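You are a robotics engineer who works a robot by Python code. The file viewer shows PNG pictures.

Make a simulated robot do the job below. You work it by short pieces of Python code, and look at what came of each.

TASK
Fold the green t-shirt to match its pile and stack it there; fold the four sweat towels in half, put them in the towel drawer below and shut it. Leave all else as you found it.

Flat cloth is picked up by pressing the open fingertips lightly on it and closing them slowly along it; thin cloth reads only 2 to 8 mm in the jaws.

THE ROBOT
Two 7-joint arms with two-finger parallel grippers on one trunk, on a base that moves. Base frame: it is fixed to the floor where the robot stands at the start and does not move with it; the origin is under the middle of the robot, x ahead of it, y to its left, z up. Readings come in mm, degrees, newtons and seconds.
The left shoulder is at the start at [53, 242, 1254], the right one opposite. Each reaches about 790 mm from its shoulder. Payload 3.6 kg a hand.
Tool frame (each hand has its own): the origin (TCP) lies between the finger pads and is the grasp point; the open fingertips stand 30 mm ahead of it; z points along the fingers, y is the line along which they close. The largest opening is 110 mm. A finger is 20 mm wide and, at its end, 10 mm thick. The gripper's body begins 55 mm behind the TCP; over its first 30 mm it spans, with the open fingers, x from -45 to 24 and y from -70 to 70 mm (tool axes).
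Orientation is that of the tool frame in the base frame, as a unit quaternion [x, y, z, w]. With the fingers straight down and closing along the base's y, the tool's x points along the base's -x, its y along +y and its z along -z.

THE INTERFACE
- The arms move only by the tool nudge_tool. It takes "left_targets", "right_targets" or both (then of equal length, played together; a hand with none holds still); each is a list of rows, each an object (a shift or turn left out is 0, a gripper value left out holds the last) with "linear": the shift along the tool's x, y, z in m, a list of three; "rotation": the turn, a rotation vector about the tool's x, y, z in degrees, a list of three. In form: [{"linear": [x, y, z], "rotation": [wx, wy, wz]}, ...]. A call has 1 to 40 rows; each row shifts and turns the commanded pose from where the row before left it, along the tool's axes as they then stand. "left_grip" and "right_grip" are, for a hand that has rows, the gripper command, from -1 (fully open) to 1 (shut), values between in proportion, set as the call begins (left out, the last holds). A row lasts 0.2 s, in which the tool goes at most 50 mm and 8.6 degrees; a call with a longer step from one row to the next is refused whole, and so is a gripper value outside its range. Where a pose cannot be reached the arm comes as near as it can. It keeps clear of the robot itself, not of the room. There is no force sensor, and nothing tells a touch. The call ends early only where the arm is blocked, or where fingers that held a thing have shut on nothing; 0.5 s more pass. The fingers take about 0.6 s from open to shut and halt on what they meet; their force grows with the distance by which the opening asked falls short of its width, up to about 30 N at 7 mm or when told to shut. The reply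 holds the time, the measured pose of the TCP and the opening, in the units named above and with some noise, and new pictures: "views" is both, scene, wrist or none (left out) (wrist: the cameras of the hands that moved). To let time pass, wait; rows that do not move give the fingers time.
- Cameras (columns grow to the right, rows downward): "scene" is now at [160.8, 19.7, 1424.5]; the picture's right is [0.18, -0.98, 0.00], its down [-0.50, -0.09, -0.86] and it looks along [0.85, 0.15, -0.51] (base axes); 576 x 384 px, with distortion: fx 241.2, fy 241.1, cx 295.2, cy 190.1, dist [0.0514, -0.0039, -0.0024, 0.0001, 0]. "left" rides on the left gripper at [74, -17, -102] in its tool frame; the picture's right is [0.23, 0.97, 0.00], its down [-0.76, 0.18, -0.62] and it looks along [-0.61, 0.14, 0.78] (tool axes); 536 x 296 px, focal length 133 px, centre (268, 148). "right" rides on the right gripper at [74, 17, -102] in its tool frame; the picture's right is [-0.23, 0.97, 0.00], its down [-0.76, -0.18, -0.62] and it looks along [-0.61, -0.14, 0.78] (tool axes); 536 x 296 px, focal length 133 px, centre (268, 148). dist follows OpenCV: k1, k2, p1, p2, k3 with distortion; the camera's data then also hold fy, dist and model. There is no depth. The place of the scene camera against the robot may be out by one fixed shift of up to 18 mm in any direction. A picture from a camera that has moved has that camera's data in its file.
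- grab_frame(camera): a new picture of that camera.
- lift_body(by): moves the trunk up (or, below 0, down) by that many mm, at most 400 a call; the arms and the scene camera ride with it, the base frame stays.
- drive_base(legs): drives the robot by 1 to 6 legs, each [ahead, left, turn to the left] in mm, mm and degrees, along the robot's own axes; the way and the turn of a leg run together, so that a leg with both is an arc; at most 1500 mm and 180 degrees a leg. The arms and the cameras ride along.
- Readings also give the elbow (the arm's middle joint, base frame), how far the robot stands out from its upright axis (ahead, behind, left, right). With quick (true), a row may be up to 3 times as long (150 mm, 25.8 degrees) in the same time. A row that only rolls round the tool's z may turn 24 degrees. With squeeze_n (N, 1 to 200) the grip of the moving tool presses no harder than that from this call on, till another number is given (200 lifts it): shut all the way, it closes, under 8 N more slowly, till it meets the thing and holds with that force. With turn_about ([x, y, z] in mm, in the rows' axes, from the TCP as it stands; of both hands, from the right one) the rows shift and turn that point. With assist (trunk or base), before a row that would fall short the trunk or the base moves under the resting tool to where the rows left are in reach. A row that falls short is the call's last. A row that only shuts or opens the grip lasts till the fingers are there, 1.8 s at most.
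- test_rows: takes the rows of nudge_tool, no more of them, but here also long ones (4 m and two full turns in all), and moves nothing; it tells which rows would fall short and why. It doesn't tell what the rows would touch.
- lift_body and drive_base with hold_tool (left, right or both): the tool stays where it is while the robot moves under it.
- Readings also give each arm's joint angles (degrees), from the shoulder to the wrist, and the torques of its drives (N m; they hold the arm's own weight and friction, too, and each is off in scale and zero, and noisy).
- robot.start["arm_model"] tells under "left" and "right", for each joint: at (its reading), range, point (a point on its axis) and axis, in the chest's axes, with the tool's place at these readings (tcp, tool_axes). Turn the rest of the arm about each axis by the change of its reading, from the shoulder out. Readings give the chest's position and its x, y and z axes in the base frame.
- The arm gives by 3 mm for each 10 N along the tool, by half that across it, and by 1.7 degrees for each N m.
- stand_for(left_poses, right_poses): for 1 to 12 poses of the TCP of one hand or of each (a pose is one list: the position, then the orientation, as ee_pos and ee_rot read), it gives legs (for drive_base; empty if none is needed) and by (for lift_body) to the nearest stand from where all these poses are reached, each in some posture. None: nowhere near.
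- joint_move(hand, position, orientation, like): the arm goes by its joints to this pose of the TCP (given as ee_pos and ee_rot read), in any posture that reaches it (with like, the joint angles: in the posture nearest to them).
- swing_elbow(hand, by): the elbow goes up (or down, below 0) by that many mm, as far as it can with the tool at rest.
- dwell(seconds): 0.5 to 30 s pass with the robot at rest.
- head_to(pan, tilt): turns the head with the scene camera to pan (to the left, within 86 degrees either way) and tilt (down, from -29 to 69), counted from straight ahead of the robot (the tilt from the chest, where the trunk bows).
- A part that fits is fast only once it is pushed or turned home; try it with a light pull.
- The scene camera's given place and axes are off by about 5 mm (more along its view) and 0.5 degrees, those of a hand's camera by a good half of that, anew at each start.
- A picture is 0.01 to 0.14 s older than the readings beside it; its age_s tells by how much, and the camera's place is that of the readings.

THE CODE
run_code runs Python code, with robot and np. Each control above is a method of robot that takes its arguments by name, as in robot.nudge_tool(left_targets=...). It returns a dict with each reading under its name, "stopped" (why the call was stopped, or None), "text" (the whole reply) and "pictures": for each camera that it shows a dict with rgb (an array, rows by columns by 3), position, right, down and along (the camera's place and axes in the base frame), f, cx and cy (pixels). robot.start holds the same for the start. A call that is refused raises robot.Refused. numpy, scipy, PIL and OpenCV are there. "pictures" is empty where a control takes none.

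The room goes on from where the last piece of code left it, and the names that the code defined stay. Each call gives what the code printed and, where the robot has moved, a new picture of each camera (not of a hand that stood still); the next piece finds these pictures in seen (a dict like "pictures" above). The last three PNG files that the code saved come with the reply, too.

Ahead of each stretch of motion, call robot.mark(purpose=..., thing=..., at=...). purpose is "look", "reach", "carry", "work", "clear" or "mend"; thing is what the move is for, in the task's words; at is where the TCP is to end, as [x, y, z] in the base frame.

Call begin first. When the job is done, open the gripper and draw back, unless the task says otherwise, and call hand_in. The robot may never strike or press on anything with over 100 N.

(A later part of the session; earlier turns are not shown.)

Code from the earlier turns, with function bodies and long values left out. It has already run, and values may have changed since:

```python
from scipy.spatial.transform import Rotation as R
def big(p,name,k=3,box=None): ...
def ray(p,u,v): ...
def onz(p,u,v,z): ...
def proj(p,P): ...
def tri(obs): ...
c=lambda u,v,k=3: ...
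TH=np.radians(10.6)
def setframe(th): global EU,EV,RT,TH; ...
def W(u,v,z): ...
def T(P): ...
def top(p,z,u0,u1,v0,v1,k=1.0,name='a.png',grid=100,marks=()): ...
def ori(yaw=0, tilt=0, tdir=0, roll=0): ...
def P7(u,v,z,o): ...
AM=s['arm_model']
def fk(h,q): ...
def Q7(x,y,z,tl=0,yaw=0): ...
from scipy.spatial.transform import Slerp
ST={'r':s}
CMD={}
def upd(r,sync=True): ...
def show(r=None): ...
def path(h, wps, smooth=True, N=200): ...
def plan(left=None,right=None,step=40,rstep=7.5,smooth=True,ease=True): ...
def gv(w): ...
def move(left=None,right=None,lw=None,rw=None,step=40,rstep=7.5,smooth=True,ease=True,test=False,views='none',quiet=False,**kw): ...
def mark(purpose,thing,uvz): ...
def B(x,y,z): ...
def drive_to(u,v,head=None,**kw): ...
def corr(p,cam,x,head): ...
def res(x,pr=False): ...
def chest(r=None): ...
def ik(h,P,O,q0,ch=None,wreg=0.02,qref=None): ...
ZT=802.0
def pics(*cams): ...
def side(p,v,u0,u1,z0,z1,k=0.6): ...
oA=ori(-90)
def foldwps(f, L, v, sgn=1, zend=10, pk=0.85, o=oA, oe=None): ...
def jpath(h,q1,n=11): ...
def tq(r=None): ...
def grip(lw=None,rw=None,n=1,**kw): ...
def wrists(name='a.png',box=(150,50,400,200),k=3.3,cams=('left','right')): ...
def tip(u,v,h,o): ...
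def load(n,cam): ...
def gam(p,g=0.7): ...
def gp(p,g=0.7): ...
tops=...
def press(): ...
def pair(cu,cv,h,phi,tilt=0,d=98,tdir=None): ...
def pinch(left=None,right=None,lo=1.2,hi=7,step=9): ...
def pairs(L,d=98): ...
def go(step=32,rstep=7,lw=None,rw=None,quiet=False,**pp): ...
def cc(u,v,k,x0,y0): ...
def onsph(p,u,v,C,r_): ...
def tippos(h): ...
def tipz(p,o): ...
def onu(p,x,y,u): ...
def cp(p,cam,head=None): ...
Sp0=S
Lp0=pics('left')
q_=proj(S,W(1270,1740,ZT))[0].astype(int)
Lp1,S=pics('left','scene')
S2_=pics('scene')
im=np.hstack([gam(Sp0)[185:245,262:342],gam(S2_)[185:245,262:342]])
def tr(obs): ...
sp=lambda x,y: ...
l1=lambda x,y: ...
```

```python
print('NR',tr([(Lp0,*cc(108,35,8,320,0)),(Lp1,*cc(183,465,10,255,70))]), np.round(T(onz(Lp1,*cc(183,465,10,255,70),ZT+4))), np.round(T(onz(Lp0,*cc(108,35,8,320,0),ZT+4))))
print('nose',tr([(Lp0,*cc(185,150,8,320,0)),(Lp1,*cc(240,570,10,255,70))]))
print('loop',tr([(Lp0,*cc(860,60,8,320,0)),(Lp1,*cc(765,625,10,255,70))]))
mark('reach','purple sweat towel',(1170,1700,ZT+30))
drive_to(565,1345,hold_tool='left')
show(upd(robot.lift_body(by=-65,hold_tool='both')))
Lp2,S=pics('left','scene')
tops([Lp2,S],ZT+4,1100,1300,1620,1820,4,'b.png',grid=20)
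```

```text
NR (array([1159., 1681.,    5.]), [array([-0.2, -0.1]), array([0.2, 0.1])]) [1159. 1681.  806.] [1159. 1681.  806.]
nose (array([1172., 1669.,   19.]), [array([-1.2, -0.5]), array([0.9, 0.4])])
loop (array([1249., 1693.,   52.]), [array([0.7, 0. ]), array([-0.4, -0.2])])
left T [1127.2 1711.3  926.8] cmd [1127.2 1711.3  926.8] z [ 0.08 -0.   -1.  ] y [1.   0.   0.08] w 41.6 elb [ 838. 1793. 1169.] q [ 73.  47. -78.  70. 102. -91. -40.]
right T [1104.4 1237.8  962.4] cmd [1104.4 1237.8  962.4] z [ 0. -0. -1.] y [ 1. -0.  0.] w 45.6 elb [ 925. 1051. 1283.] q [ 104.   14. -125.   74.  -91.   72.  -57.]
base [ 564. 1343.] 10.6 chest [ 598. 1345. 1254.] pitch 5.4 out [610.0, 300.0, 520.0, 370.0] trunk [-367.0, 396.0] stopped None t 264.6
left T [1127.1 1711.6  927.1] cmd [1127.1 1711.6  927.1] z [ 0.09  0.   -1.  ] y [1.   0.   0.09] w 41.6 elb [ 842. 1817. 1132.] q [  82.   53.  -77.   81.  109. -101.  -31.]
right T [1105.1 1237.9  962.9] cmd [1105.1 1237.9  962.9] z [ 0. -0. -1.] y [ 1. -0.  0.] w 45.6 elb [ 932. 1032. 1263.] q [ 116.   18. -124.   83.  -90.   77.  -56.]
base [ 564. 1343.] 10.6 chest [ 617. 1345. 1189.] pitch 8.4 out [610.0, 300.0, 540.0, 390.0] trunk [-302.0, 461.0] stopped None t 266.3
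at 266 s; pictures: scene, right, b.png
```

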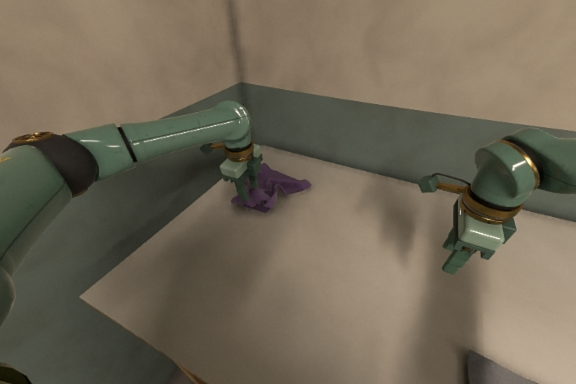

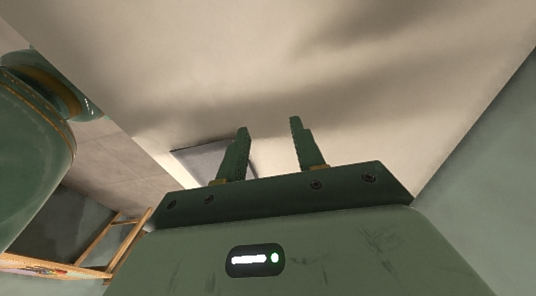

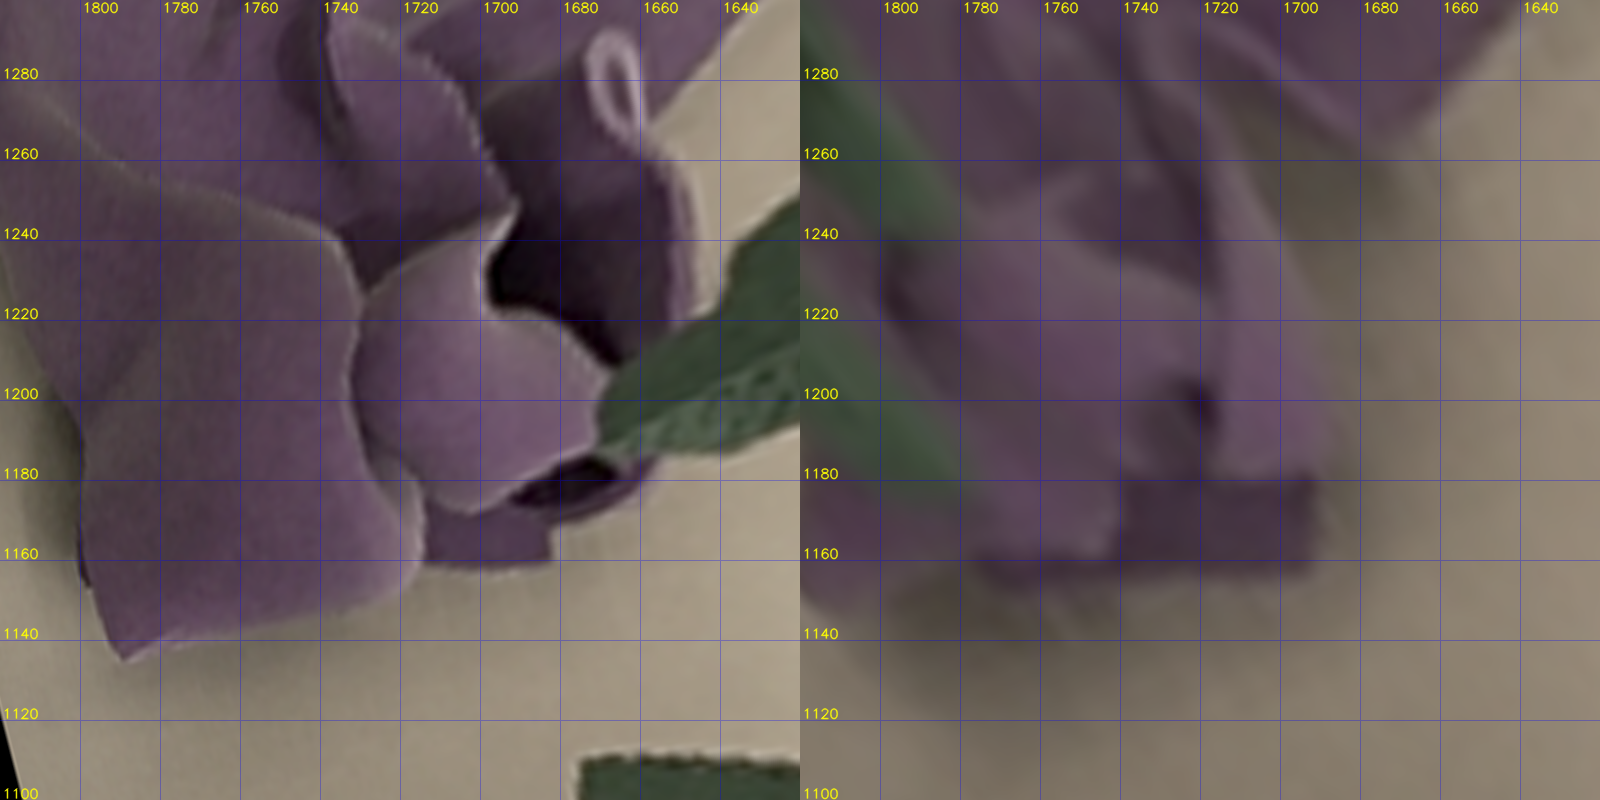

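```python
o5=ori(-90,5)
go(left=[tip(1122,1699,35,o5),tip(1128,1699,7,o5)],step=25,quiet=True)
move(left=[tip(1171,1699,6,o5)],step=10)
Lp3,S=pics('left','scene')
big(gam(Lp3),'a.png',6,(200,40,400,190))
q_=proj(S,W(1190,1710,ZT))[0].astype(int); big(gam(S),'b.png',10,(q_[0]-55,q_[1]-50,q_[0]+55,q_[1]+30))
```

```text
3 rows: every row is in reach
left T [1168.3 1698.6  837.9] cmd [1168.4 1699.   837.9] z [ 0.08 -0.   -1.  ] y [1.   0.   0.08] w 41.6 elb [ 876. 1763. 1087.] q [ 74.  39. -76.  59. 100. -89. -45.]
right T [1104.5 1238.3  962.7] cmd [1105.1 1237.9  962.9] z [ 0. -0. -1.] y [ 1. -0.  0.] w 45.6 elb [ 932. 1033. 1263.] q [ 116.   17. -124.   83.  -90.   77.  -56.]
base [ 564. 1343.] 10.6 chest [ 617. 1345. 1188.] pitch 8.4 out [660.0, 300.0, 490.0, 390.0] trunk [-302.0, 461.0] stopped None t 268.8
at 269 s; pictures: scene, left, a.png, b.png
```

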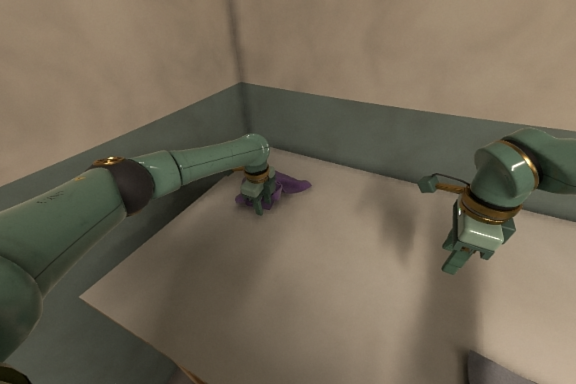

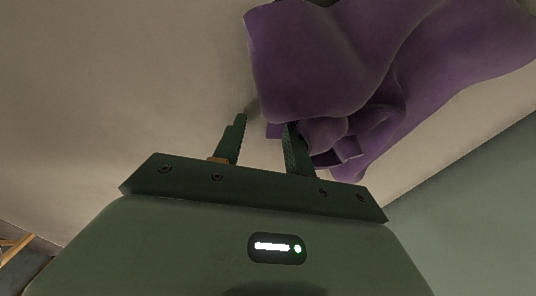

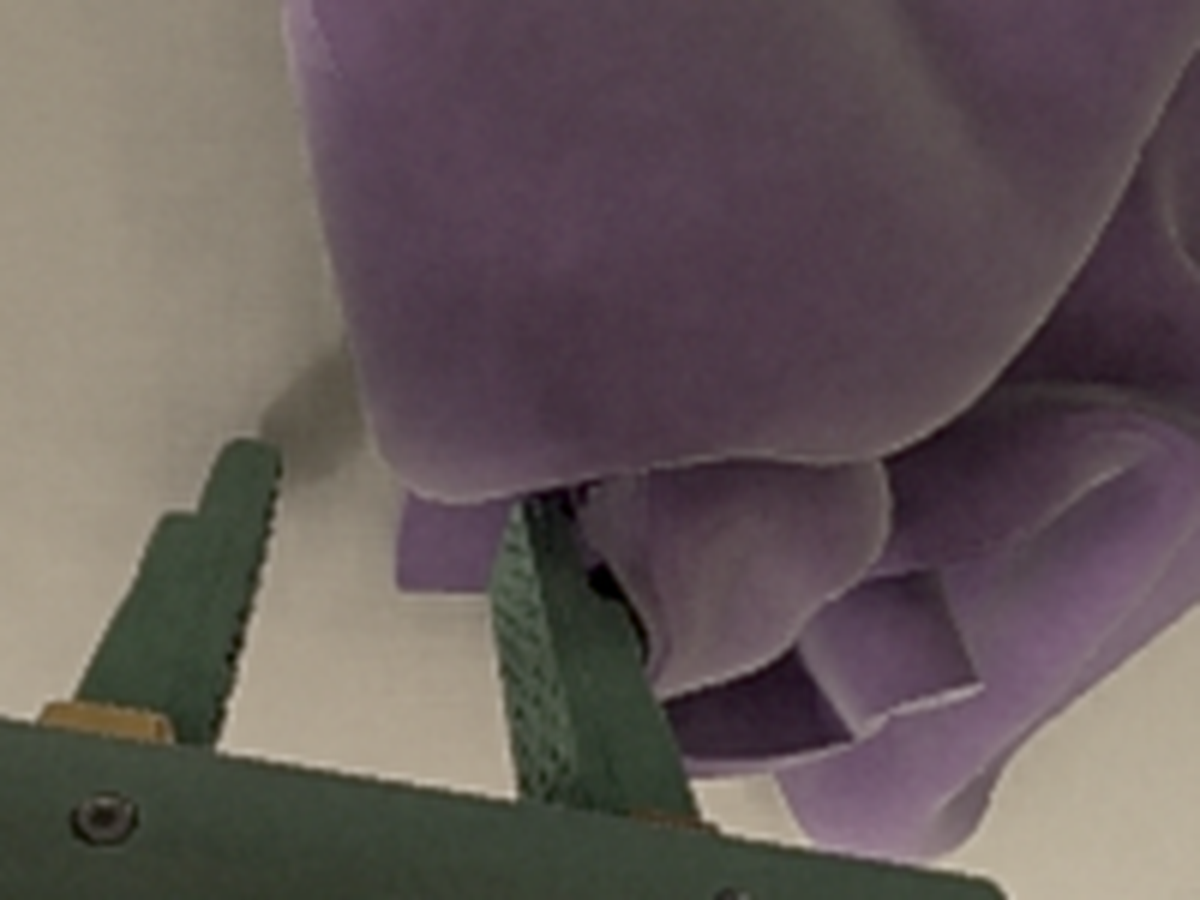

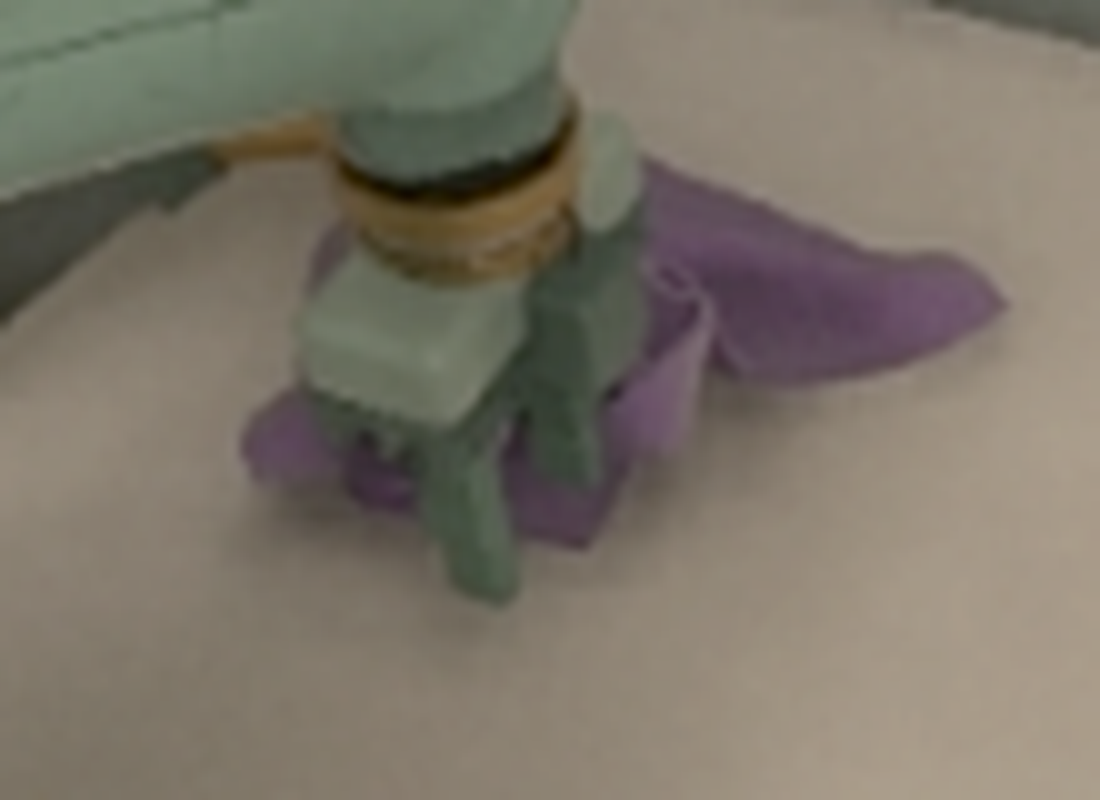

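```python
print(np.round(T(onz(Lp3,*cc(398,590,6,200,40),ZT+5))),np.round(T(onz(Lp3,*cc(408,495,6,200,40),ZT+5))))
print('far tip',np.round(T(onz(Lp3,*cc(528,500,6,200,40),ZT+8))),'near tip',np.round(T(onz(Lp3,*cc(278,442,6,200,40),ZT+4))))
print('flap end',tr([(Lp3,*cc(440,497,6,200,40)),(Lp2,*proj(Lp2,W(1160,1714,ZT+4))[0])]))
tops([Lp3],ZT+5,1120,1260,1640,1780,6,'b.png',grid=20)
```

```text
[1176. 1678.  807.] [1173. 1700.  807.]
far tip [1195. 1705.  810.] near tip [1148. 1705.  806.]
flap end (array([1155., 1731.,   61.]), [array([-14.1,  -4. ]), array([7.1, 2. ])])
at 269 s; pictures: b.png
```

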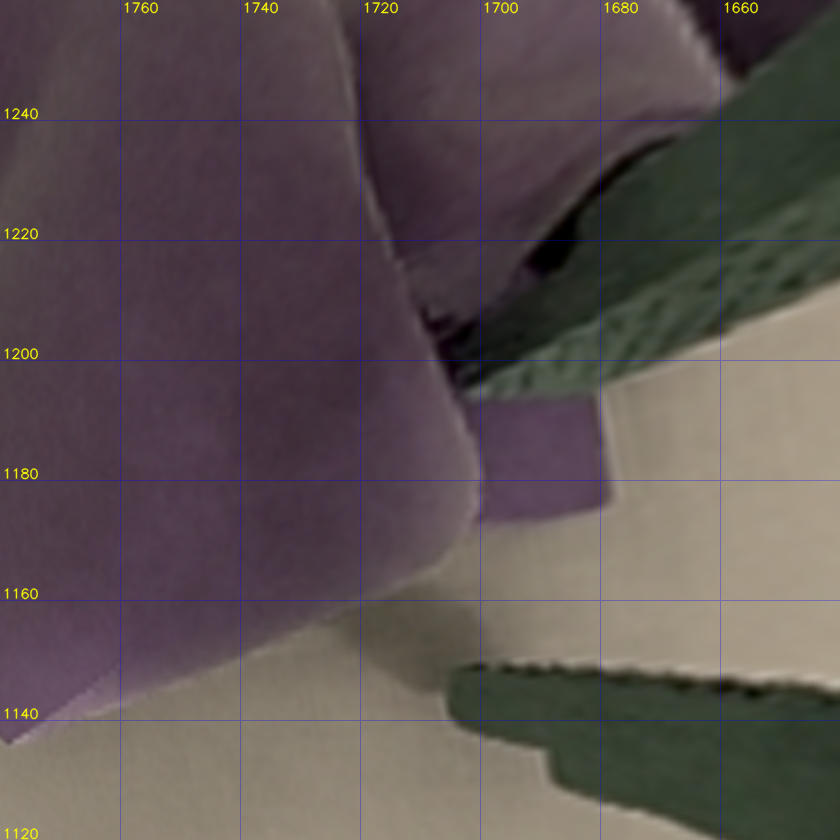

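```python
move(left=[tip(1176,1698,10,o5),tip(1193,1696,10,o5)],step=9)
Lp4,S=pics('left','scene')
tops([Lp4],ZT+5,1140,1280,1640,1780,6,'a.png',grid=20)
big(gam(S),'b.png',10,(q_[0]-55,q_[1]-50,q_[0]+55,q_[1]+30))
```

```text
left T [1190.6 1695.4  841.7] cmd [1190.4 1696.   841.9] z [ 0.08 -0.   -1.  ] y [1.   0.   0.08] w 41.6 elb [ 894. 1737. 1089.] q [ 76.  34. -75.  49. 100. -90. -49.]
right T [1104.9 1238.1  962.5] cmd [1105.1 1237.9  962.9] z [ 0. -0. -1.] y [ 1. -0.  0.] w 45.6 elb [ 932. 1033. 1263.] q [ 116.   17. -124.   83.  -90.   77.  -56.]
base [ 564. 1343.] 10.6 chest [ 617. 1345. 1188.] pitch 8.4 out [680.0, 300.0, 460.0, 390.0] trunk [-302.0, 461.0] stopped None t 269.8
at 270 s; pictures: scene, left, a.png, b.png
```

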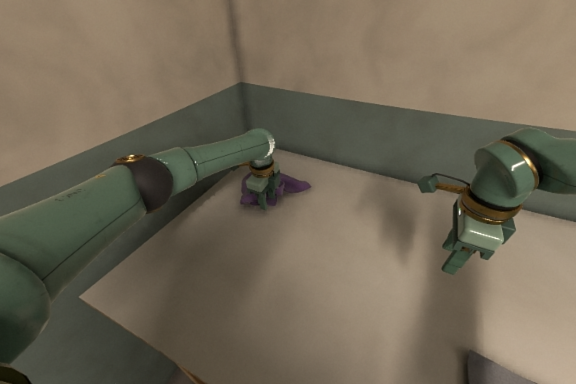

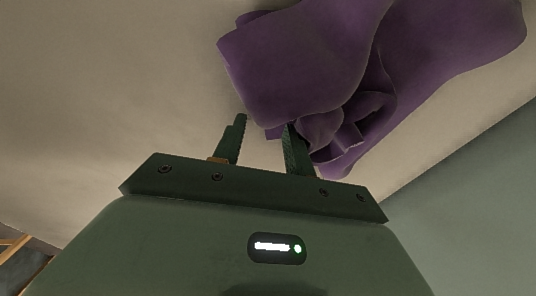

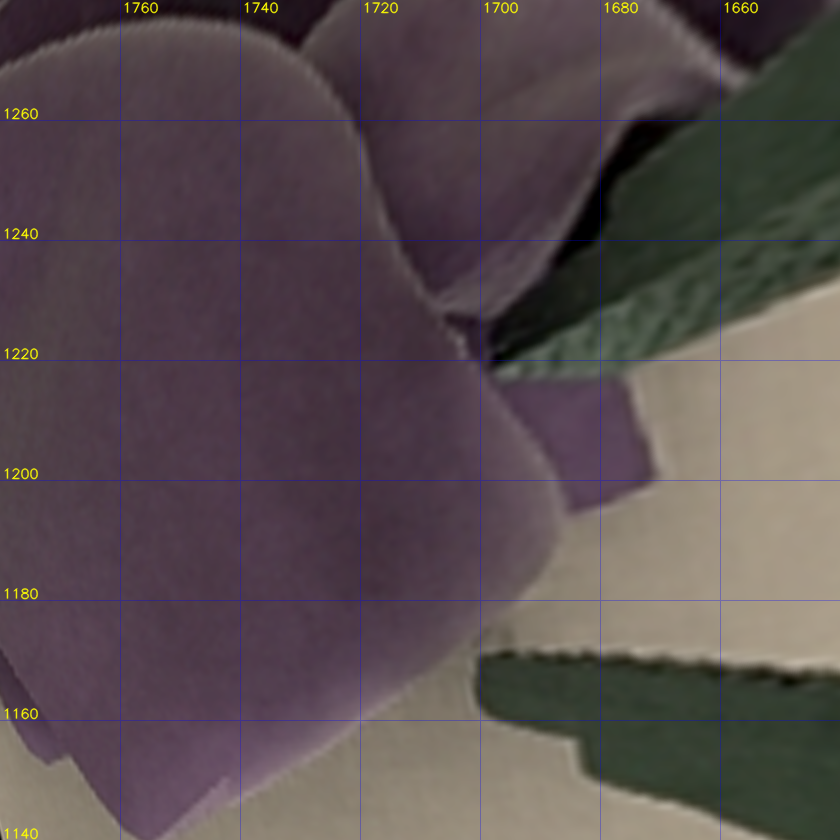

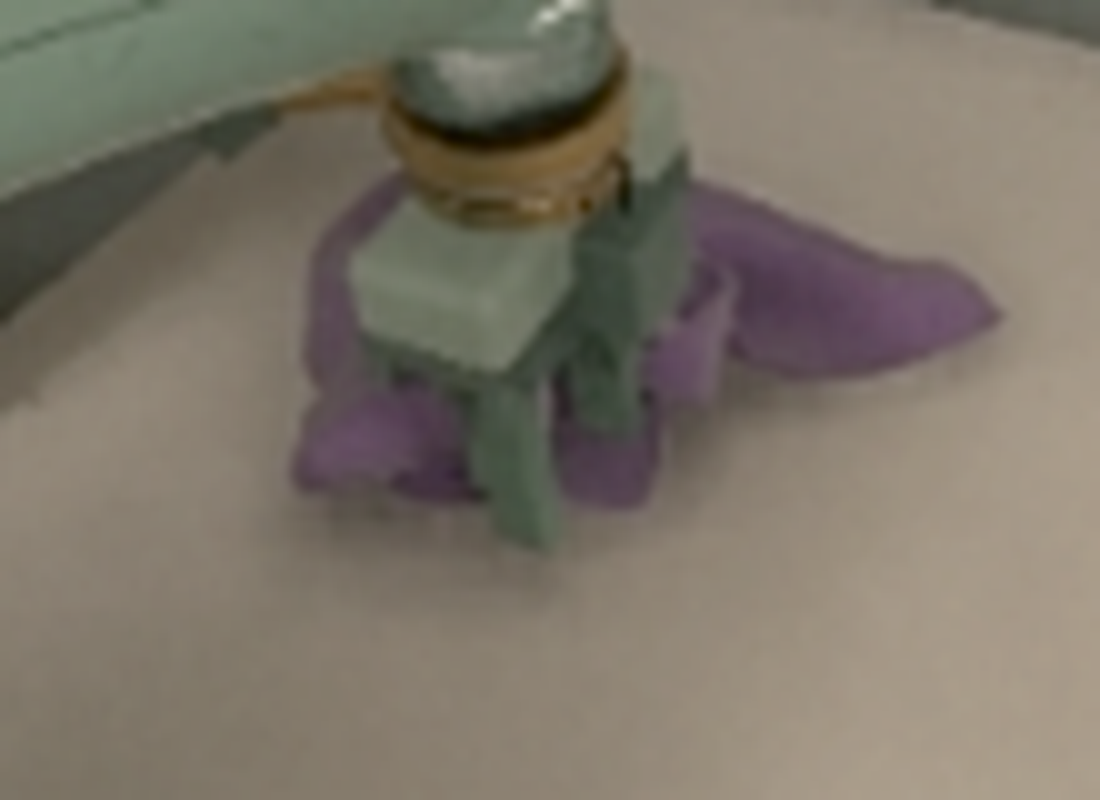

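```python
o6=ori(-72,5,18)
move(left=[tip(1196,1685,8,o6)],step=10,rstep=6,quiet=True)
Lp5=pics('left')
tops([Lp5],ZT+5,1140,1280,1640,1780,6,'a.png',grid=20)
pinch([tip(1196,1685,-1,o6)])
Lp6,S=pics('left','scene')
big(gam(Lp6),'b.png',7,(200,60,350,190))
```

```text
press {'left': np.float64(0.7)}
press {'left': np.float64(3.7)}
left T [1194.  1683.4  832.3] cmd [1193.5 1684.2  827.9] z [ 0.08  0.02 -1.  ] y [0.95 0.31 0.09] w 8.9 elb [ 900. 1724. 1085.] q [ 76.  31. -75.  47.  98. -89. -30.]
right T [1103.7 1237.9  962.7] cmd [1105.1 1237.9  962.9] z [ 0. -0. -1.] y [ 1. -0.  0.] w 45.6 elb [ 932. 1033. 1263.] q [ 116.   17. -124.   83.  -90.   77.  -56.]
base [ 564. 1343.] 10.6 chest [ 616. 1345. 1188.] pitch 8.4 out [680.0, 300.0, 450.0, 390.0] trunk [-302.0, 461.0] stopped None t 274.5
at 275 s; pictures: scene, left, a.png, b.png
```

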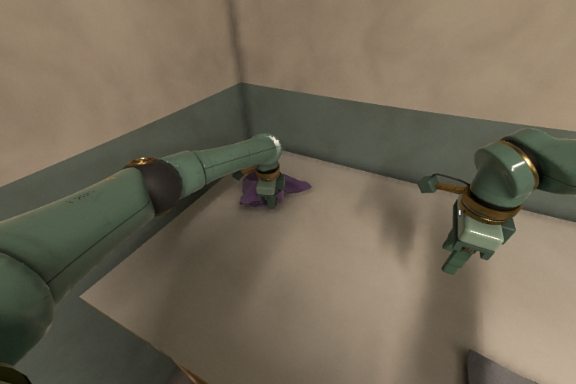

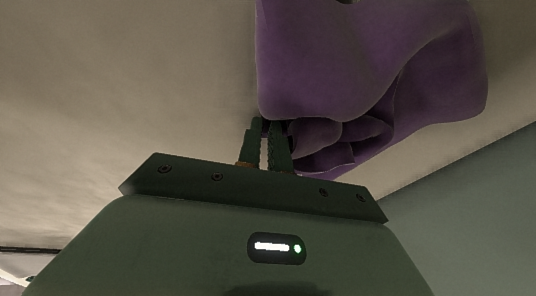

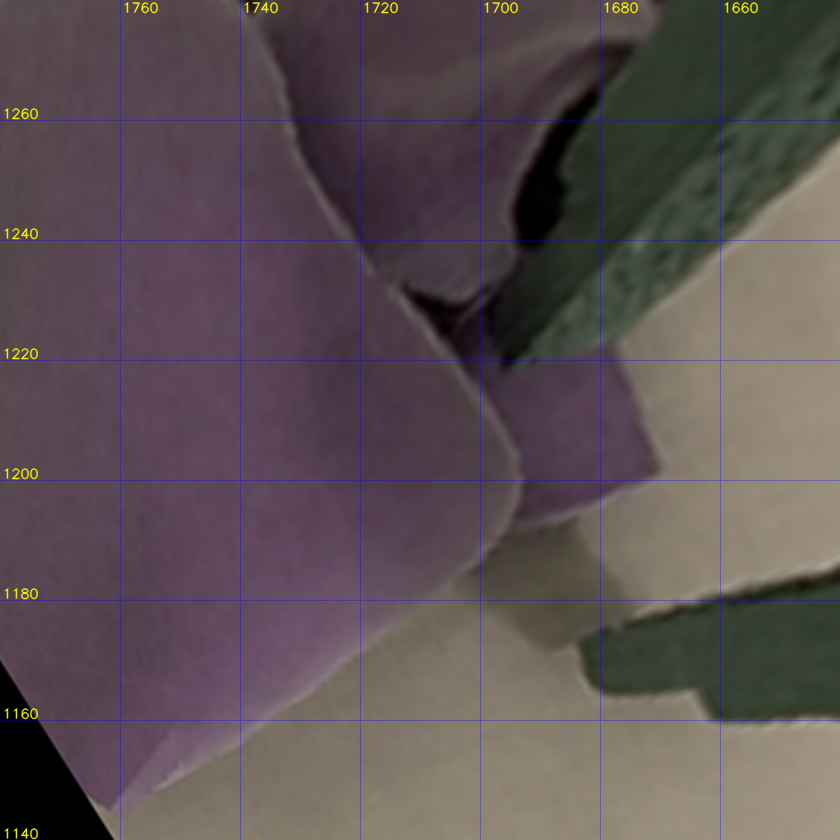

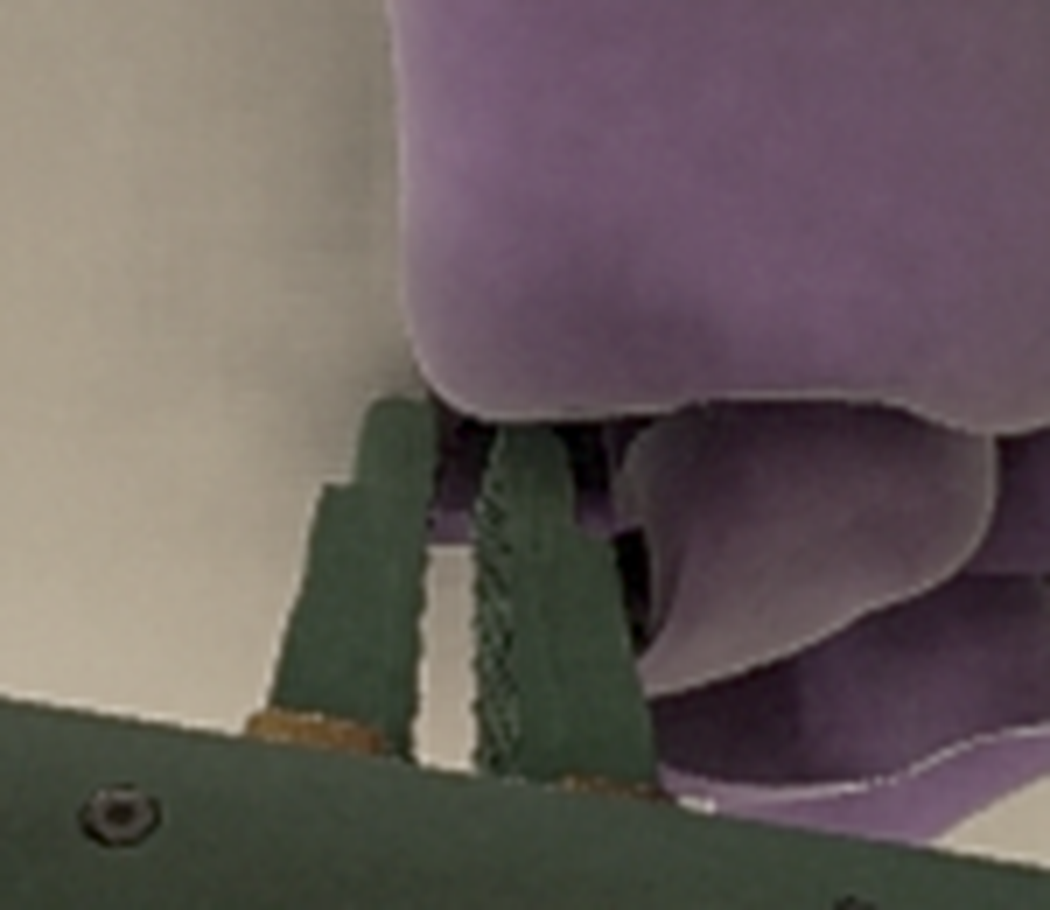

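```python
mark('carry','purple sweat towel',(1050,1490,ZT+490))
move(left=[tip(1193,1683,10,o6),tip(1170,1665,45,o6)],step=14)
Lp7,S=pics('left','scene')
big(gam(Lp7),'a.png',7,(200,60,350,190))
big(gam(S),'b.png',10,(q_[0]-55,q_[1]-50,q_[0]+55,q_[1]+30))
```

```text
left T [1167.2 1664.   876.8] cmd [1167.5 1664.2  876.9] z [ 0.08  0.02 -1.  ] y [0.95 0.31 0.09] w 2.4 elb [ 883. 1762. 1107.] q [ 79.  40. -79.  67. 102. -95. -16.]
right T [1104.7 1238.2  962.3] cmd [1105.1 1237.9  962.9] z [ 0. -0. -1.] y [ 1. -0.  0.] w 45.6 elb [ 932. 1033. 1263.] q [ 116.   17. -124.   83.  -90.   77.  -56.]
base [ 564. 1343.] 10.6 chest [ 617. 1345. 1188.] pitch 8.4 out [660.0, 300.0, 490.0, 390.0] trunk [-302.0, 461.0] stopped None t 275.9
at 276 s; pictures: scene, left, a.png, b.png
```

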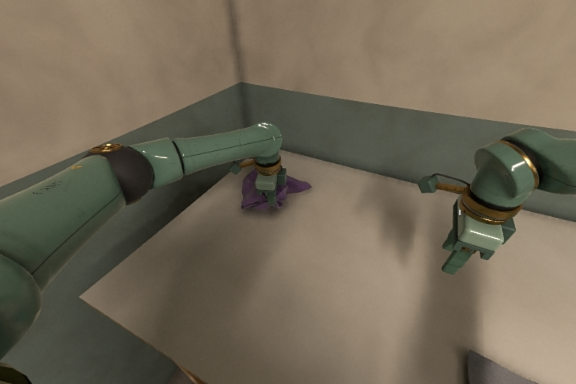

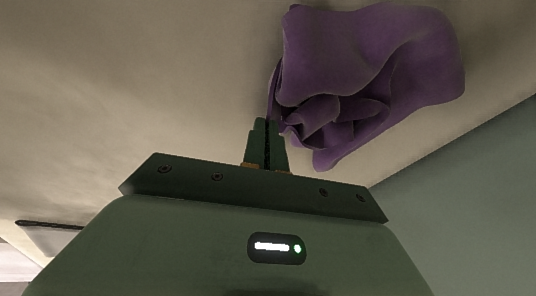

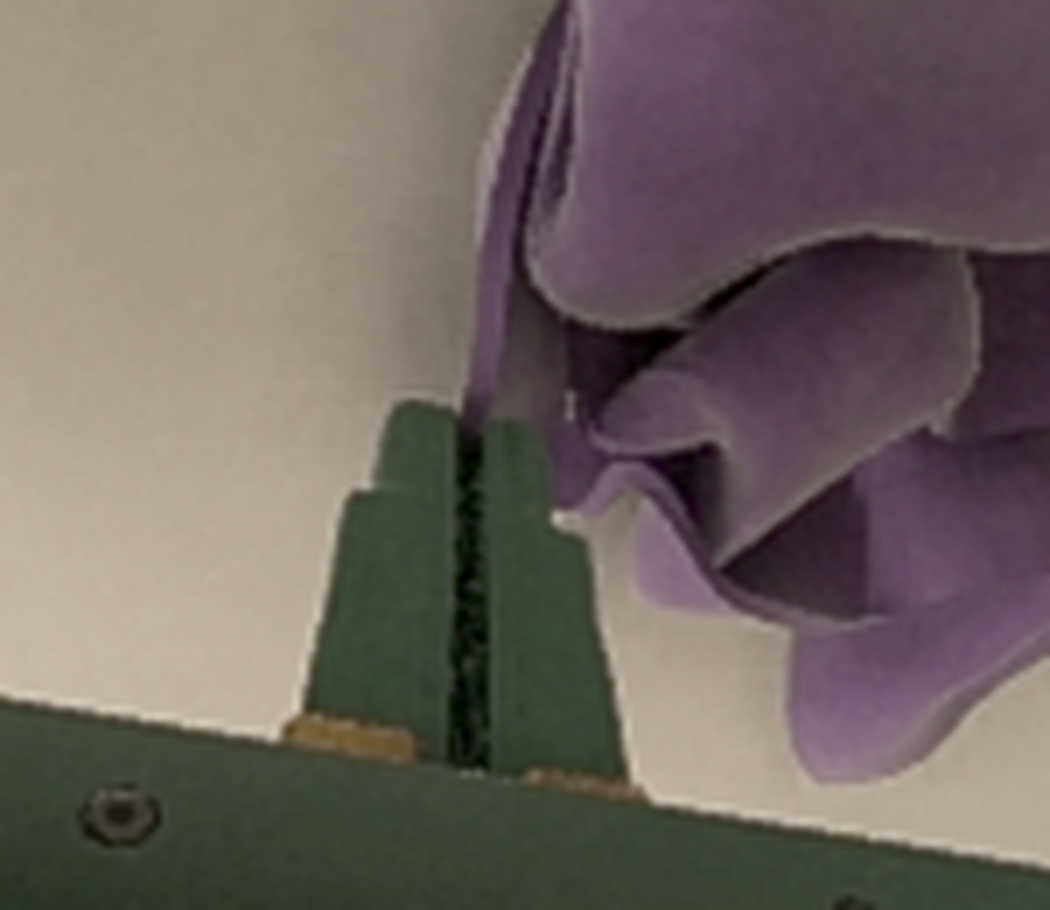

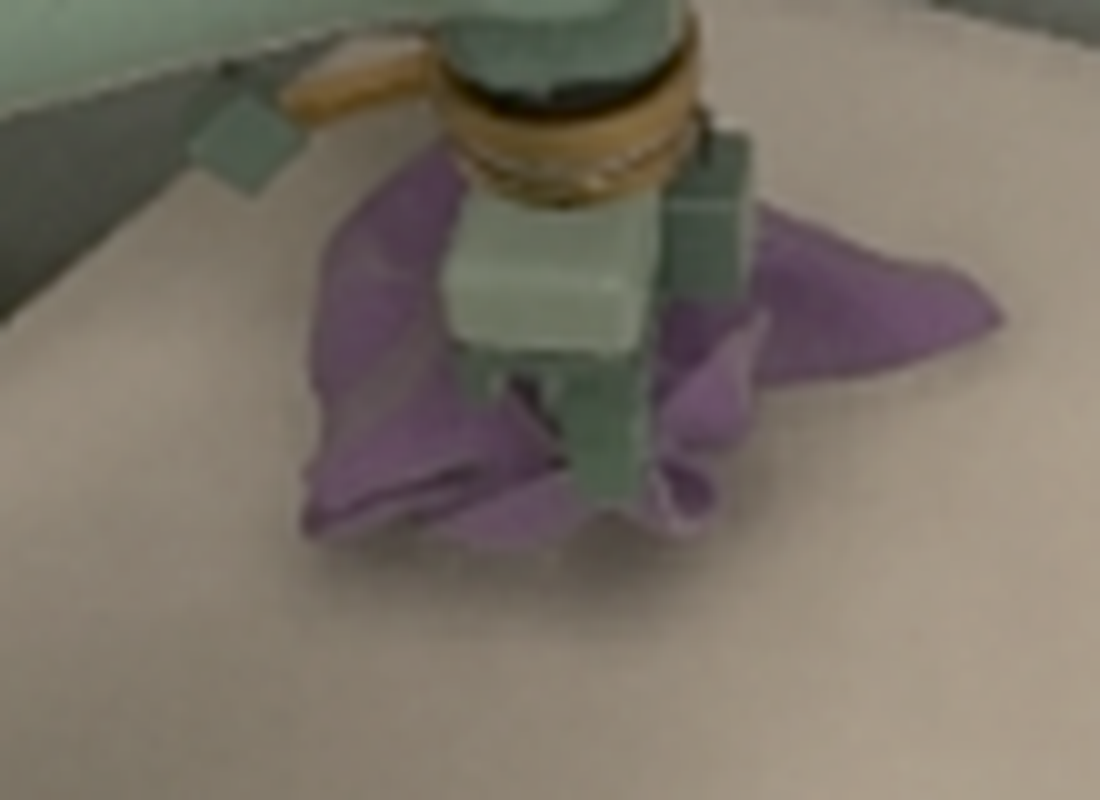

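```python
def pairB(cu,cv,h,phi,tilt=0,d=110):
    a=np.radians(phi); e=np.array([np.cos(a),np.sin(a)])*d
    o=ori(phi,tilt,phi-90)
    return tip(cu+e[0],cv+e[1],h,o),tip(cu-e[0],cv-e[1],h,o)
def chest_at(bu,bv,z=1254):
    f=(1254-z)/65; pit=5.4+3*f
    return W(bu+33+20*f,bv,z),(R.from_euler('z',TH)*R.from_euler('y',pit,degrees=True)).as_matrix()
def follow(h,wps,q0,ch,n=5,verbose=True):
    q=np.array(q0,float); out=[]
    for (p0,o0_),(p1,o1_) in zip(wps[:-1],wps[1:]):
        sl=Slerp([0,1],R.concatenate([o0_,o1_])); worst=0
        for s_ in np.linspace(0,1,n+1)[1:]:
            q,e_,el_=ik(h,W(*(np.array(p0)*(1-s_)+np.array(p1)*s_)),sl(s_),q,ch); worst=max(worst,e_)
        out.append((q.copy(),worst,el_))
        if verbose: print('  ',h,np.round(p1),'q',np.round(q),'err',round(worst,1),'elb',np.round(el_))
    return out
cur=lambda h:(tuple(T(CMD[h][0])),CMD[h][1])
ql=ST['r']['left_joint angles']; qr=ST['r']['right_joint angles']
for phi,(fu,fv) in [(0,(1000,1250)),(30,(1030,1300)),(55,(1060,1340))]:
    print('phi',phi)
    a_=np.radians(phi); e_=np.array([np.sin(a_),-np.cos(a_)]); F=np.array([fu,fv]); ch=chest_at(540,1343)
    seq=[(0,400,25),(-50,312,20),(-155,213,10),(-265,110,0),(-185,138,-6),(-25,15,-9)]
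    ws=[pairB(*(F+s_*e_),h_,phi,t_) for s_,h_,t_ in seq]
    oAh=ori(phi,30,phi-180+20)
    A_=np.array([1080,1450])
    follow('left',[cur('left'),tip(*A_,465,oAh)]+[w[0] for w in ws],ql,ch)
    Bq=A_-70*np.array([np.cos(a_),np.sin(a_)])
    follow('right',[cur('right'),tip(*(Bq-60*np.array([np.cos(a_),np.sin(a_)])),300,ori(phi,65,phi)),tip(*Bq,290,ori(phi,65,phi))]+[w[1] for w in ws],qr,ch)
```

```text
phi 0
   left [1094. 1455. 1293.] q [ 115.   -8.  -66.    2.  164. -164.   95.] err 63.8 elb [ 877. 1516. 1364.]
   left [1110. 1263. 1229.] q [ 105.   -9.  -68.   35.  132. -112.   83.] err 32.5 elb [ 891. 1510. 1312.]
   left [1110. 1310. 1142.] q [  95.    3.  -72.   53.  126. -107.   85.] err 0.0 elb [ 905. 1570. 1258.]
   left [1110. 1410. 1045.] q [  86.   15.  -78.   65.  118. -106.   82.] err 0.0 elb [ 898. 1639. 1211.]
   left [1110. 1515.  942.] q [  78.   24.  -81.   66.  106. -102.   73.] err 0.0 elb [ 877. 1683. 1167.]
   left [1110. 1432.  970.] q [  83.    9.  -85.   58.  110. -110.   84.] err 0.0 elb [ 898. 1607. 1187.]
   left [1110. 1270.  847.] q [ 72. -23. -90.  17.  91. -83.  68.] err 42.0 elb [ 845. 1436. 1142.]
   right [ 923. 1450. 1115.] q [ 126.  -23. -115.  111. -160.  114.  -77.] err 0.0 elb [ 837. 1247. 1383.]
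   right [ 983. 1450. 1105.] q [ 121.  -19. -119.  104. -162.  105.  -79.] err 0.0 elb [ 857. 1227. 1364.]
   right [ 890. 1263. 1229.] q [ 135.   12. -103.  105. -102.  129. -143.] err 0.0 elb [ 837. 1061. 1444.]
   right [ 890. 1310. 1142.] q [ 120.    7. -102.  105. -107.  119. -127.] err 0.0 elb [ 879. 1092. 1378.]
   right [ 890. 1410. 1045.] q [ 104.   -6. -102.   93. -114.  105. -116.] err 0.0 elb [ 897. 1160. 1292.]
   right [ 890. 1515.  942.] q [  87.  -20. -105.   70. -120.   91. -115.] err 0.0 elb [ 871. 1235. 1203.]
   right [ 890. 1432.  970.] q [  90.    0. -102.   97. -123.   87. -107.] err 0.0 elb [ 902. 1129. 1216.]
   right [ 890. 1270.  847.] q [  78.   28. -113.  109. -136.   69. -109.] err 0.0 elb [ 864.  979. 1156.]
phi 30
   left [1090. 1461. 1293.] q [ 103.   14.  -57.   47.  164. -151.  139.] err 31.4 elb [ 895. 1638. 1312.]
   left [1119. 1366. 1229.] q [  88.    6.  -43.   68.  113. -130.  128.] err 4.4 elb [ 905. 1597. 1235.]
   left [1095. 1407. 1142.] q [  77.   15.  -46.   82.  112. -130.  130.] err 0.0 elb [ 890. 1643. 1174.]
   left [1045. 1494. 1045.] q [  64.   29.  -50.   97.  114. -132.  131.] err 0.0 elb [ 845. 1718. 1123.]
   left [ 993. 1584.  942.] q [  48.   41.  -48.  103.  105. -129.  123.] err 0.0 elb [ 777. 1771. 1082.]
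   left [1034. 1512.  970.] q [  63.   26.  -59.   89.  113. -139.  134.] err 0.0 elb [ 846. 1701. 1111.]
   left [1115. 1373.  847.] q [ 71. -17. -71.  11.  82. -91.  87.] err 17.8 elb [ 861. 1466. 1142.]
   right [ 944. 1371. 1115.] q [ 149.  -13. -134.  133. -164.   65.  -46.] err 31.9 elb [ 784. 1192. 1483.]
   right [ 996. 1401. 1105.] q [ 140.  -12. -136.  120. -164.   59.  -53.] err 31.3 elb [ 820. 1184. 1451.]
   right [ 928. 1256. 1229.] q [ 159.    4. -129.  108.  -75.   89. -166.] err 0.0 elb [ 750. 1103. 1523.]
   right [ 905. 1297. 1142.] q [ 149.   -2. -127.  112.  -75.   76. -148.] err 0.0 elb [ 793. 1133. 1491.]
   right [ 855. 1384. 1045.] q [ 135.  -14. -123.  109.  -76.   62. -128.] err 0.0 elb [ 832. 1200. 1428.]
   right [ 802. 1474.  942.] q [ 108.  -23. -121.   96.  -97.   63. -114.] err 0.0 elb [ 866. 1246. 1298.]
   right [ 844. 1402.  970.] q [ 111.   -4. -121.  109.  -97.   57. -120.] err 0.0 elb [ 894. 1149. 1322.]
   right [ 925. 1263.  847.] q [  98.   15. -137.  100. -100.   43. -141.] err 0.0 elb [ 900. 1040. 1243.]
phi 55
   left [1084. 1464. 1293.] q [ 110.   23.  -73.   57.  164. -129.  146.] err 0.0 elb [ 879. 1682. 1333.]
   left [1113. 1437. 1229.] q [ 102.   26.  -72.   83.  118. -107.  146.] err 0.0 elb [ 882. 1696. 1295.]
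   left [1074. 1465. 1142.] q [  94.   34.  -75.   97.  114. -104.  149.] err 0.0 elb [ 866. 1737. 1252.]
   left [ 992. 1522. 1045.] q [  85.   47.  -81.  114.  111. -103.  154.] err 0.0 elb [ 823. 1793. 1215.]
   left [ 906. 1582.  942.] q [ 73.  58. -88. 123. 101. -99. 152.] err 0.0 elb [ 769. 1833. 1179.]
   left [ 974. 1534.  970.] q [  82.   41.  -89.  105.  116. -109.  154.] err 0.0 elb [ 839. 1768. 1192.]
   left [1106. 1442.  847.] q [ 73.  -8. -87.  16. 105. -95. 109.] err 0.1 elb [ 875. 1513. 1137.]
   right [ 990. 1321. 1115.] q [  90.   45.  -96.  128. -161.   39. -131.] err 10.6 elb [ 831.  899. 1227.]
   right [1024. 1370. 1105.] q [  89.   34.  -96.  117. -161.   39. -130.] err 0.0 elb [ 864.  949. 1219.]
   right [ 987. 1257. 1229.] q [ 154.   10. -128.  112.  -90.   77. -172.] err 29.3 elb [ 771. 1070. 1508.]
   right [ 948. 1284. 1142.] q [ 142.    7. -124.  113.  -91.   76. -169.] err 22.0 elb [ 819. 1085. 1468.]
   right [ 866. 1342. 1045.] q [ 129.   -2. -121.  118.  -95.   67. -146.] err 0.0 elb [ 860. 1135. 1412.]
   right [ 780. 1402.  942.] q [ 112.  -15. -124.  114. -105.   57. -126.] err 0.0 elb [ 880. 1206. 1320.]
   right [ 848. 1354.  970.] q [ 113.    2. -125.  114.  -95.   56. -148.] err 0.0 elb [ 895. 1114. 1333.]
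   right [ 980. 1262.  847.] q [  99.   10. -140.   90.  -90.   43. -172.] err 21.7 elb [ 904. 1068. 1251.]
at 276 s; pictures: none, as the robot has not moved
```

```python
def margin(h,q):
    rg_=np.array(AM[h]['range']); return np.minimum(q-rg_[:,0],rg_[:,1]-q).min()
bu,bv=520,1300; ch=chest_at(bu,bv)
for phi in (0,20,-20):
  for du,dv in [(430,-50),(430,50),(480,-50),(480,50),(480,130)]:
    a_=np.radians(phi); e_=np.array([np.cos(a_),np.sin(a_)]); Bq=np.array([bu+du,bv+dv])
    s=''
    for tl_ in (45,65):
        st=(tuple(np.array([bu+540,bv-105,962])),oA)
        r_=follow('right',[st,tip(*(Bq-60*e_),290,ori(phi,tl_,phi)),tip(*Bq,270,ori(phi,tl_,phi))],qr,ch,verbose=False)
        s+=f' | tilt{tl_} q{np.round(r_[-1][0]).astype(int)} e{max(x_[1] for x_ in r_):.0f} m{min(margin("right",x_[0]) for x_ in r_):.0f}'
    A_=Bq+70*e_
    l_=follow('left',[(tuple(np.array([bu+600,bv+320,950])),o6),tip(*A_,470,ori(phi,15,phi-90))],ql,ch,verbose=False)
    print(phi,du,dv,s,'|| L',np.round(l_[-1][0]).astype(int),round(l_[-1][1]),np.round(l_[-1][2]))
```

```text
0 430 -50  | tilt45 q[ 142   -1 -133  133 -140   69  -57] e0 m2 | tilt65 q[ 142  -21 -140  137 -161   91  -36] e5 m0 || L [ 125    2  -94   57  160 -111   94] 0 [ 846. 1524. 1404.]
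0 430 50  | tilt45 q[ 140  -15 -125  116 -127   70  -63] e0 m7 | tilt65 q[ 127  -19 -125  120 -162  107  -65] e0 m0 || L [ 126   19  -96   71  161 -111   91] 0 [ 836. 1616. 1406.]
0 480 -50  | tilt45 q[ 139    2 -136  124 -139   64  -64] e0 m9 | tilt65 q[ 141  -18 -146  129 -162   82  -37] e0 m1 || L [ 120  -10  -90   27  161 -124   86] 0 [ 846. 1458. 1380.]
0 480 50  | tilt45 q[ 136  -13 -129  108 -126   66  -70] e0 m10 | tilt65 q[ 132  -21 -132  113 -154   89  -57] e0 m0 || L [ 122   11  -94   52  162 -119   85] 0 [ 851. 1572. 1392.]
0 480 130  | tilt45 q[ 131  -23 -124   91 -121   71  -80] e0 m0 | tilt65 q[ 116  -22 -121   96 -164  104  -82] e6 m0 || L [ 123   22  -96   59  163 -121   82] 0 [ 839. 1633. 1390.]
20 430 -50  | tilt45 q[ 131   19 -130  138 -157   69  -80] e25 m0 | tilt65 q[ 153  -23 -143  140 -164   71  -29] e58 m0 || L [ 128    9  -97   69  155 -103  113] 0 [ 838. 1560. 1419.]
20 430 50  | tilt45 q[ 138   -5 -128  124 -143   59  -67] e0 m8 | tilt65 q[ 144  -23 -135  129 -164   76  -41] e14 m0 || L [ 129   25  -98   80  156 -105  110] 0 [ 820. 1646. 1413.]
20 480 -50  | tilt45 q[ 137   14 -138  128 -153   52  -73] e0 m3 | tilt65 q[ 145   -9 -146  131 -164   64  -45] e47 m0 || L [ 124    2  -95   50  156 -111  107] 0 [ 849. 1521. 1398.]
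20 480 50  | tilt45 q[ 135   -3 -131  116 -140   53  -74] e0 m15 | tilt65 q[ 143  -23 -142  121 -164   66  -38] e15 m0 || L [ 125   18  -97   64  156 -110  104] 0 [ 839. 1612. 1401.]
20 480 130  | tilt45 q[ 132  -15 -127  101 -129   54  -80] e0 m8 | tilt65 q[ 132  -23 -134  109 -163   73  -54] e0 m0 || L [ 126   29  -98   69  157 -114  100] 0 [ 822. 1667. 1394.]
-20 430 -50  | tilt45 q[ 141   -9 -130  123 -123   78  -55] e0 m11 | tilt65 q[ 133  -19 -131  124 -146  107  -52] e0 m0 || L [ 121   -6  -87   43  164 -124   79] 0 [ 849. 1478. 1386.]
-20 430 50  | tilt45 q[ 134  -19 -121  104 -120   88  -67] e0 m0 | tilt65 q[ 117  -22 -118  104 -164  131  -82] e18 m0 || L [ 120   13  -86   63  164 -124   81] 0 [ 854. 1582. 1384.]
-20 480 -50  | tilt45 q[ 138   -7 -134  115 -123   74  -62] e0 m13 | tilt65 q[ 135  -20 -138  117 -141   93  -50] e0 m0 || L [ 120  -19  -86   11  163 -132   67] 13 [ 831. 1410. 1371.]
-20 480 50  | tilt45 q[ 134  -20 -127   96 -115   80  -71] e0 m0 | tilt65 q[ 115  -19 -120   97 -164  123  -84] e4 m0 || L [ 118    2  -84   39  164 -135   74] 0 [ 861. 1525. 1374.]
-20 480 130  | tilt45 q[ 102  -21 -101   75 -164  123 -107] e11 m0 | tilt65 q[ 110  -23 -114   85 -164  119  -91] e49 m0 || L [ 114   15  -76   50  164 -143   80] 0 [ 862. 1595. 1359.]
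at 276 s; pictures: none, as the robot has not moved
```

```python
ch=chest_at(564,1343)
Lw=[tip(1160,1625,250,ori(-45,12,-10)),tip(1140,1540,390,ori(-12,17,-40)),tip(1105,1425,470,ori(20,18,-55))]
Rw=[tip(1040,1250,230,ori(-55,15,15)),tip(980,1290,265,ori(-18,30,20)),tip(935,1340,295,ori(20,42,20))]
up=lambda w:(tuple(np.array(w[0])+[0,0,65]),w[1])
follow('left',[up(cur('left'))]+Lw,ql,ch); follow('right',[up(cur('right'))]+Rw,qr,ch);
```

```text
left [1154. 1626. 1081.] q [  91.   43.  -80.   79.  113. -103.   22.] err 0.0 elb [ 864. 1775. 1239.]
   left [1133. 1546. 1221.] q [ 109.   38.  -84.   80.  132. -108.   67.] err 0.0 elb [ 873. 1752. 1319.]
   left [1100. 1433. 1301.] q [ 123.   24.  -92.   74.  147. -107.  107.] err 0.0 elb [ 880. 1683. 1391.]
   right [1032. 1248. 1061.] q [ 123.   24. -125.  110. -105.   64.  -60.] err 0.0 elb [ 886.  996. 1374.]
   right [ 966. 1285. 1093.] q [ 133.   21. -125.  131. -127.   60.  -61.] err 0.0 elb [ 866. 1014. 1421.]
   right [ 916. 1333. 1119.] q [ 144.    5. -123.  140. -140.   64.  -69.] err 0.0 elb [ 836. 1100. 1476.]
at 276 s; pictures: none, as the robot has not moved
```

```python
mark('carry','purple sweat towel',(1115,1433,1301))
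upd(robot.lift_body(by=65))
Lw[-1]=tip(1120,1425,470,ori(20,18,-55)); Rw[-1]=tip(960,1335,290,ori(20,42,20)); Rw[1]=tip(995,1285,260,ori(-18,30,20))
go(left=Lw,right=Rw,step=28,rstep=6.5)
upd(robot.head_to(pan=10,tilt=36))
upd(robot.dwell(seconds=1.0),False)
Lq,Rq,S=pics('left','right','scene')
big(gam(S),'a.png',4,(170,20,410,320))
big(gam(Rq),'b.png',3)
```

```text
16 rows: every row is in reach
left T [1113.5 1433.9 1302.3] cmd [1114.7 1432.6 1300.5] z [ 0.18 -0.26 -0.95] y [-0.31  0.9  -0.31] w 2.4 elb [ 898. 1674. 1361.] q [ 115.   22.  -78.   70.  142. -118.  113.]
right T [ 940.3 1328.5 1115.8] cmd [ 941.1 1328.1 1114.3] z [ 0.63  0.22 -0.75] y [-0.34  0.94 -0.  ] w 45.6 elb [ 862. 1069. 1445.] q [ 136.   11. -122.  137. -143.   70.  -79.]
base [ 564. 1343.] 10.6 chest [ 598. 1345. 1254.] pitch 5.4 out [590.0, 300.0, 410.0, 350.0] trunk [-367.0, 396.0] stopped None t 281.4
at 284 s; pictures: scene, right, left, a.png, b.png
```

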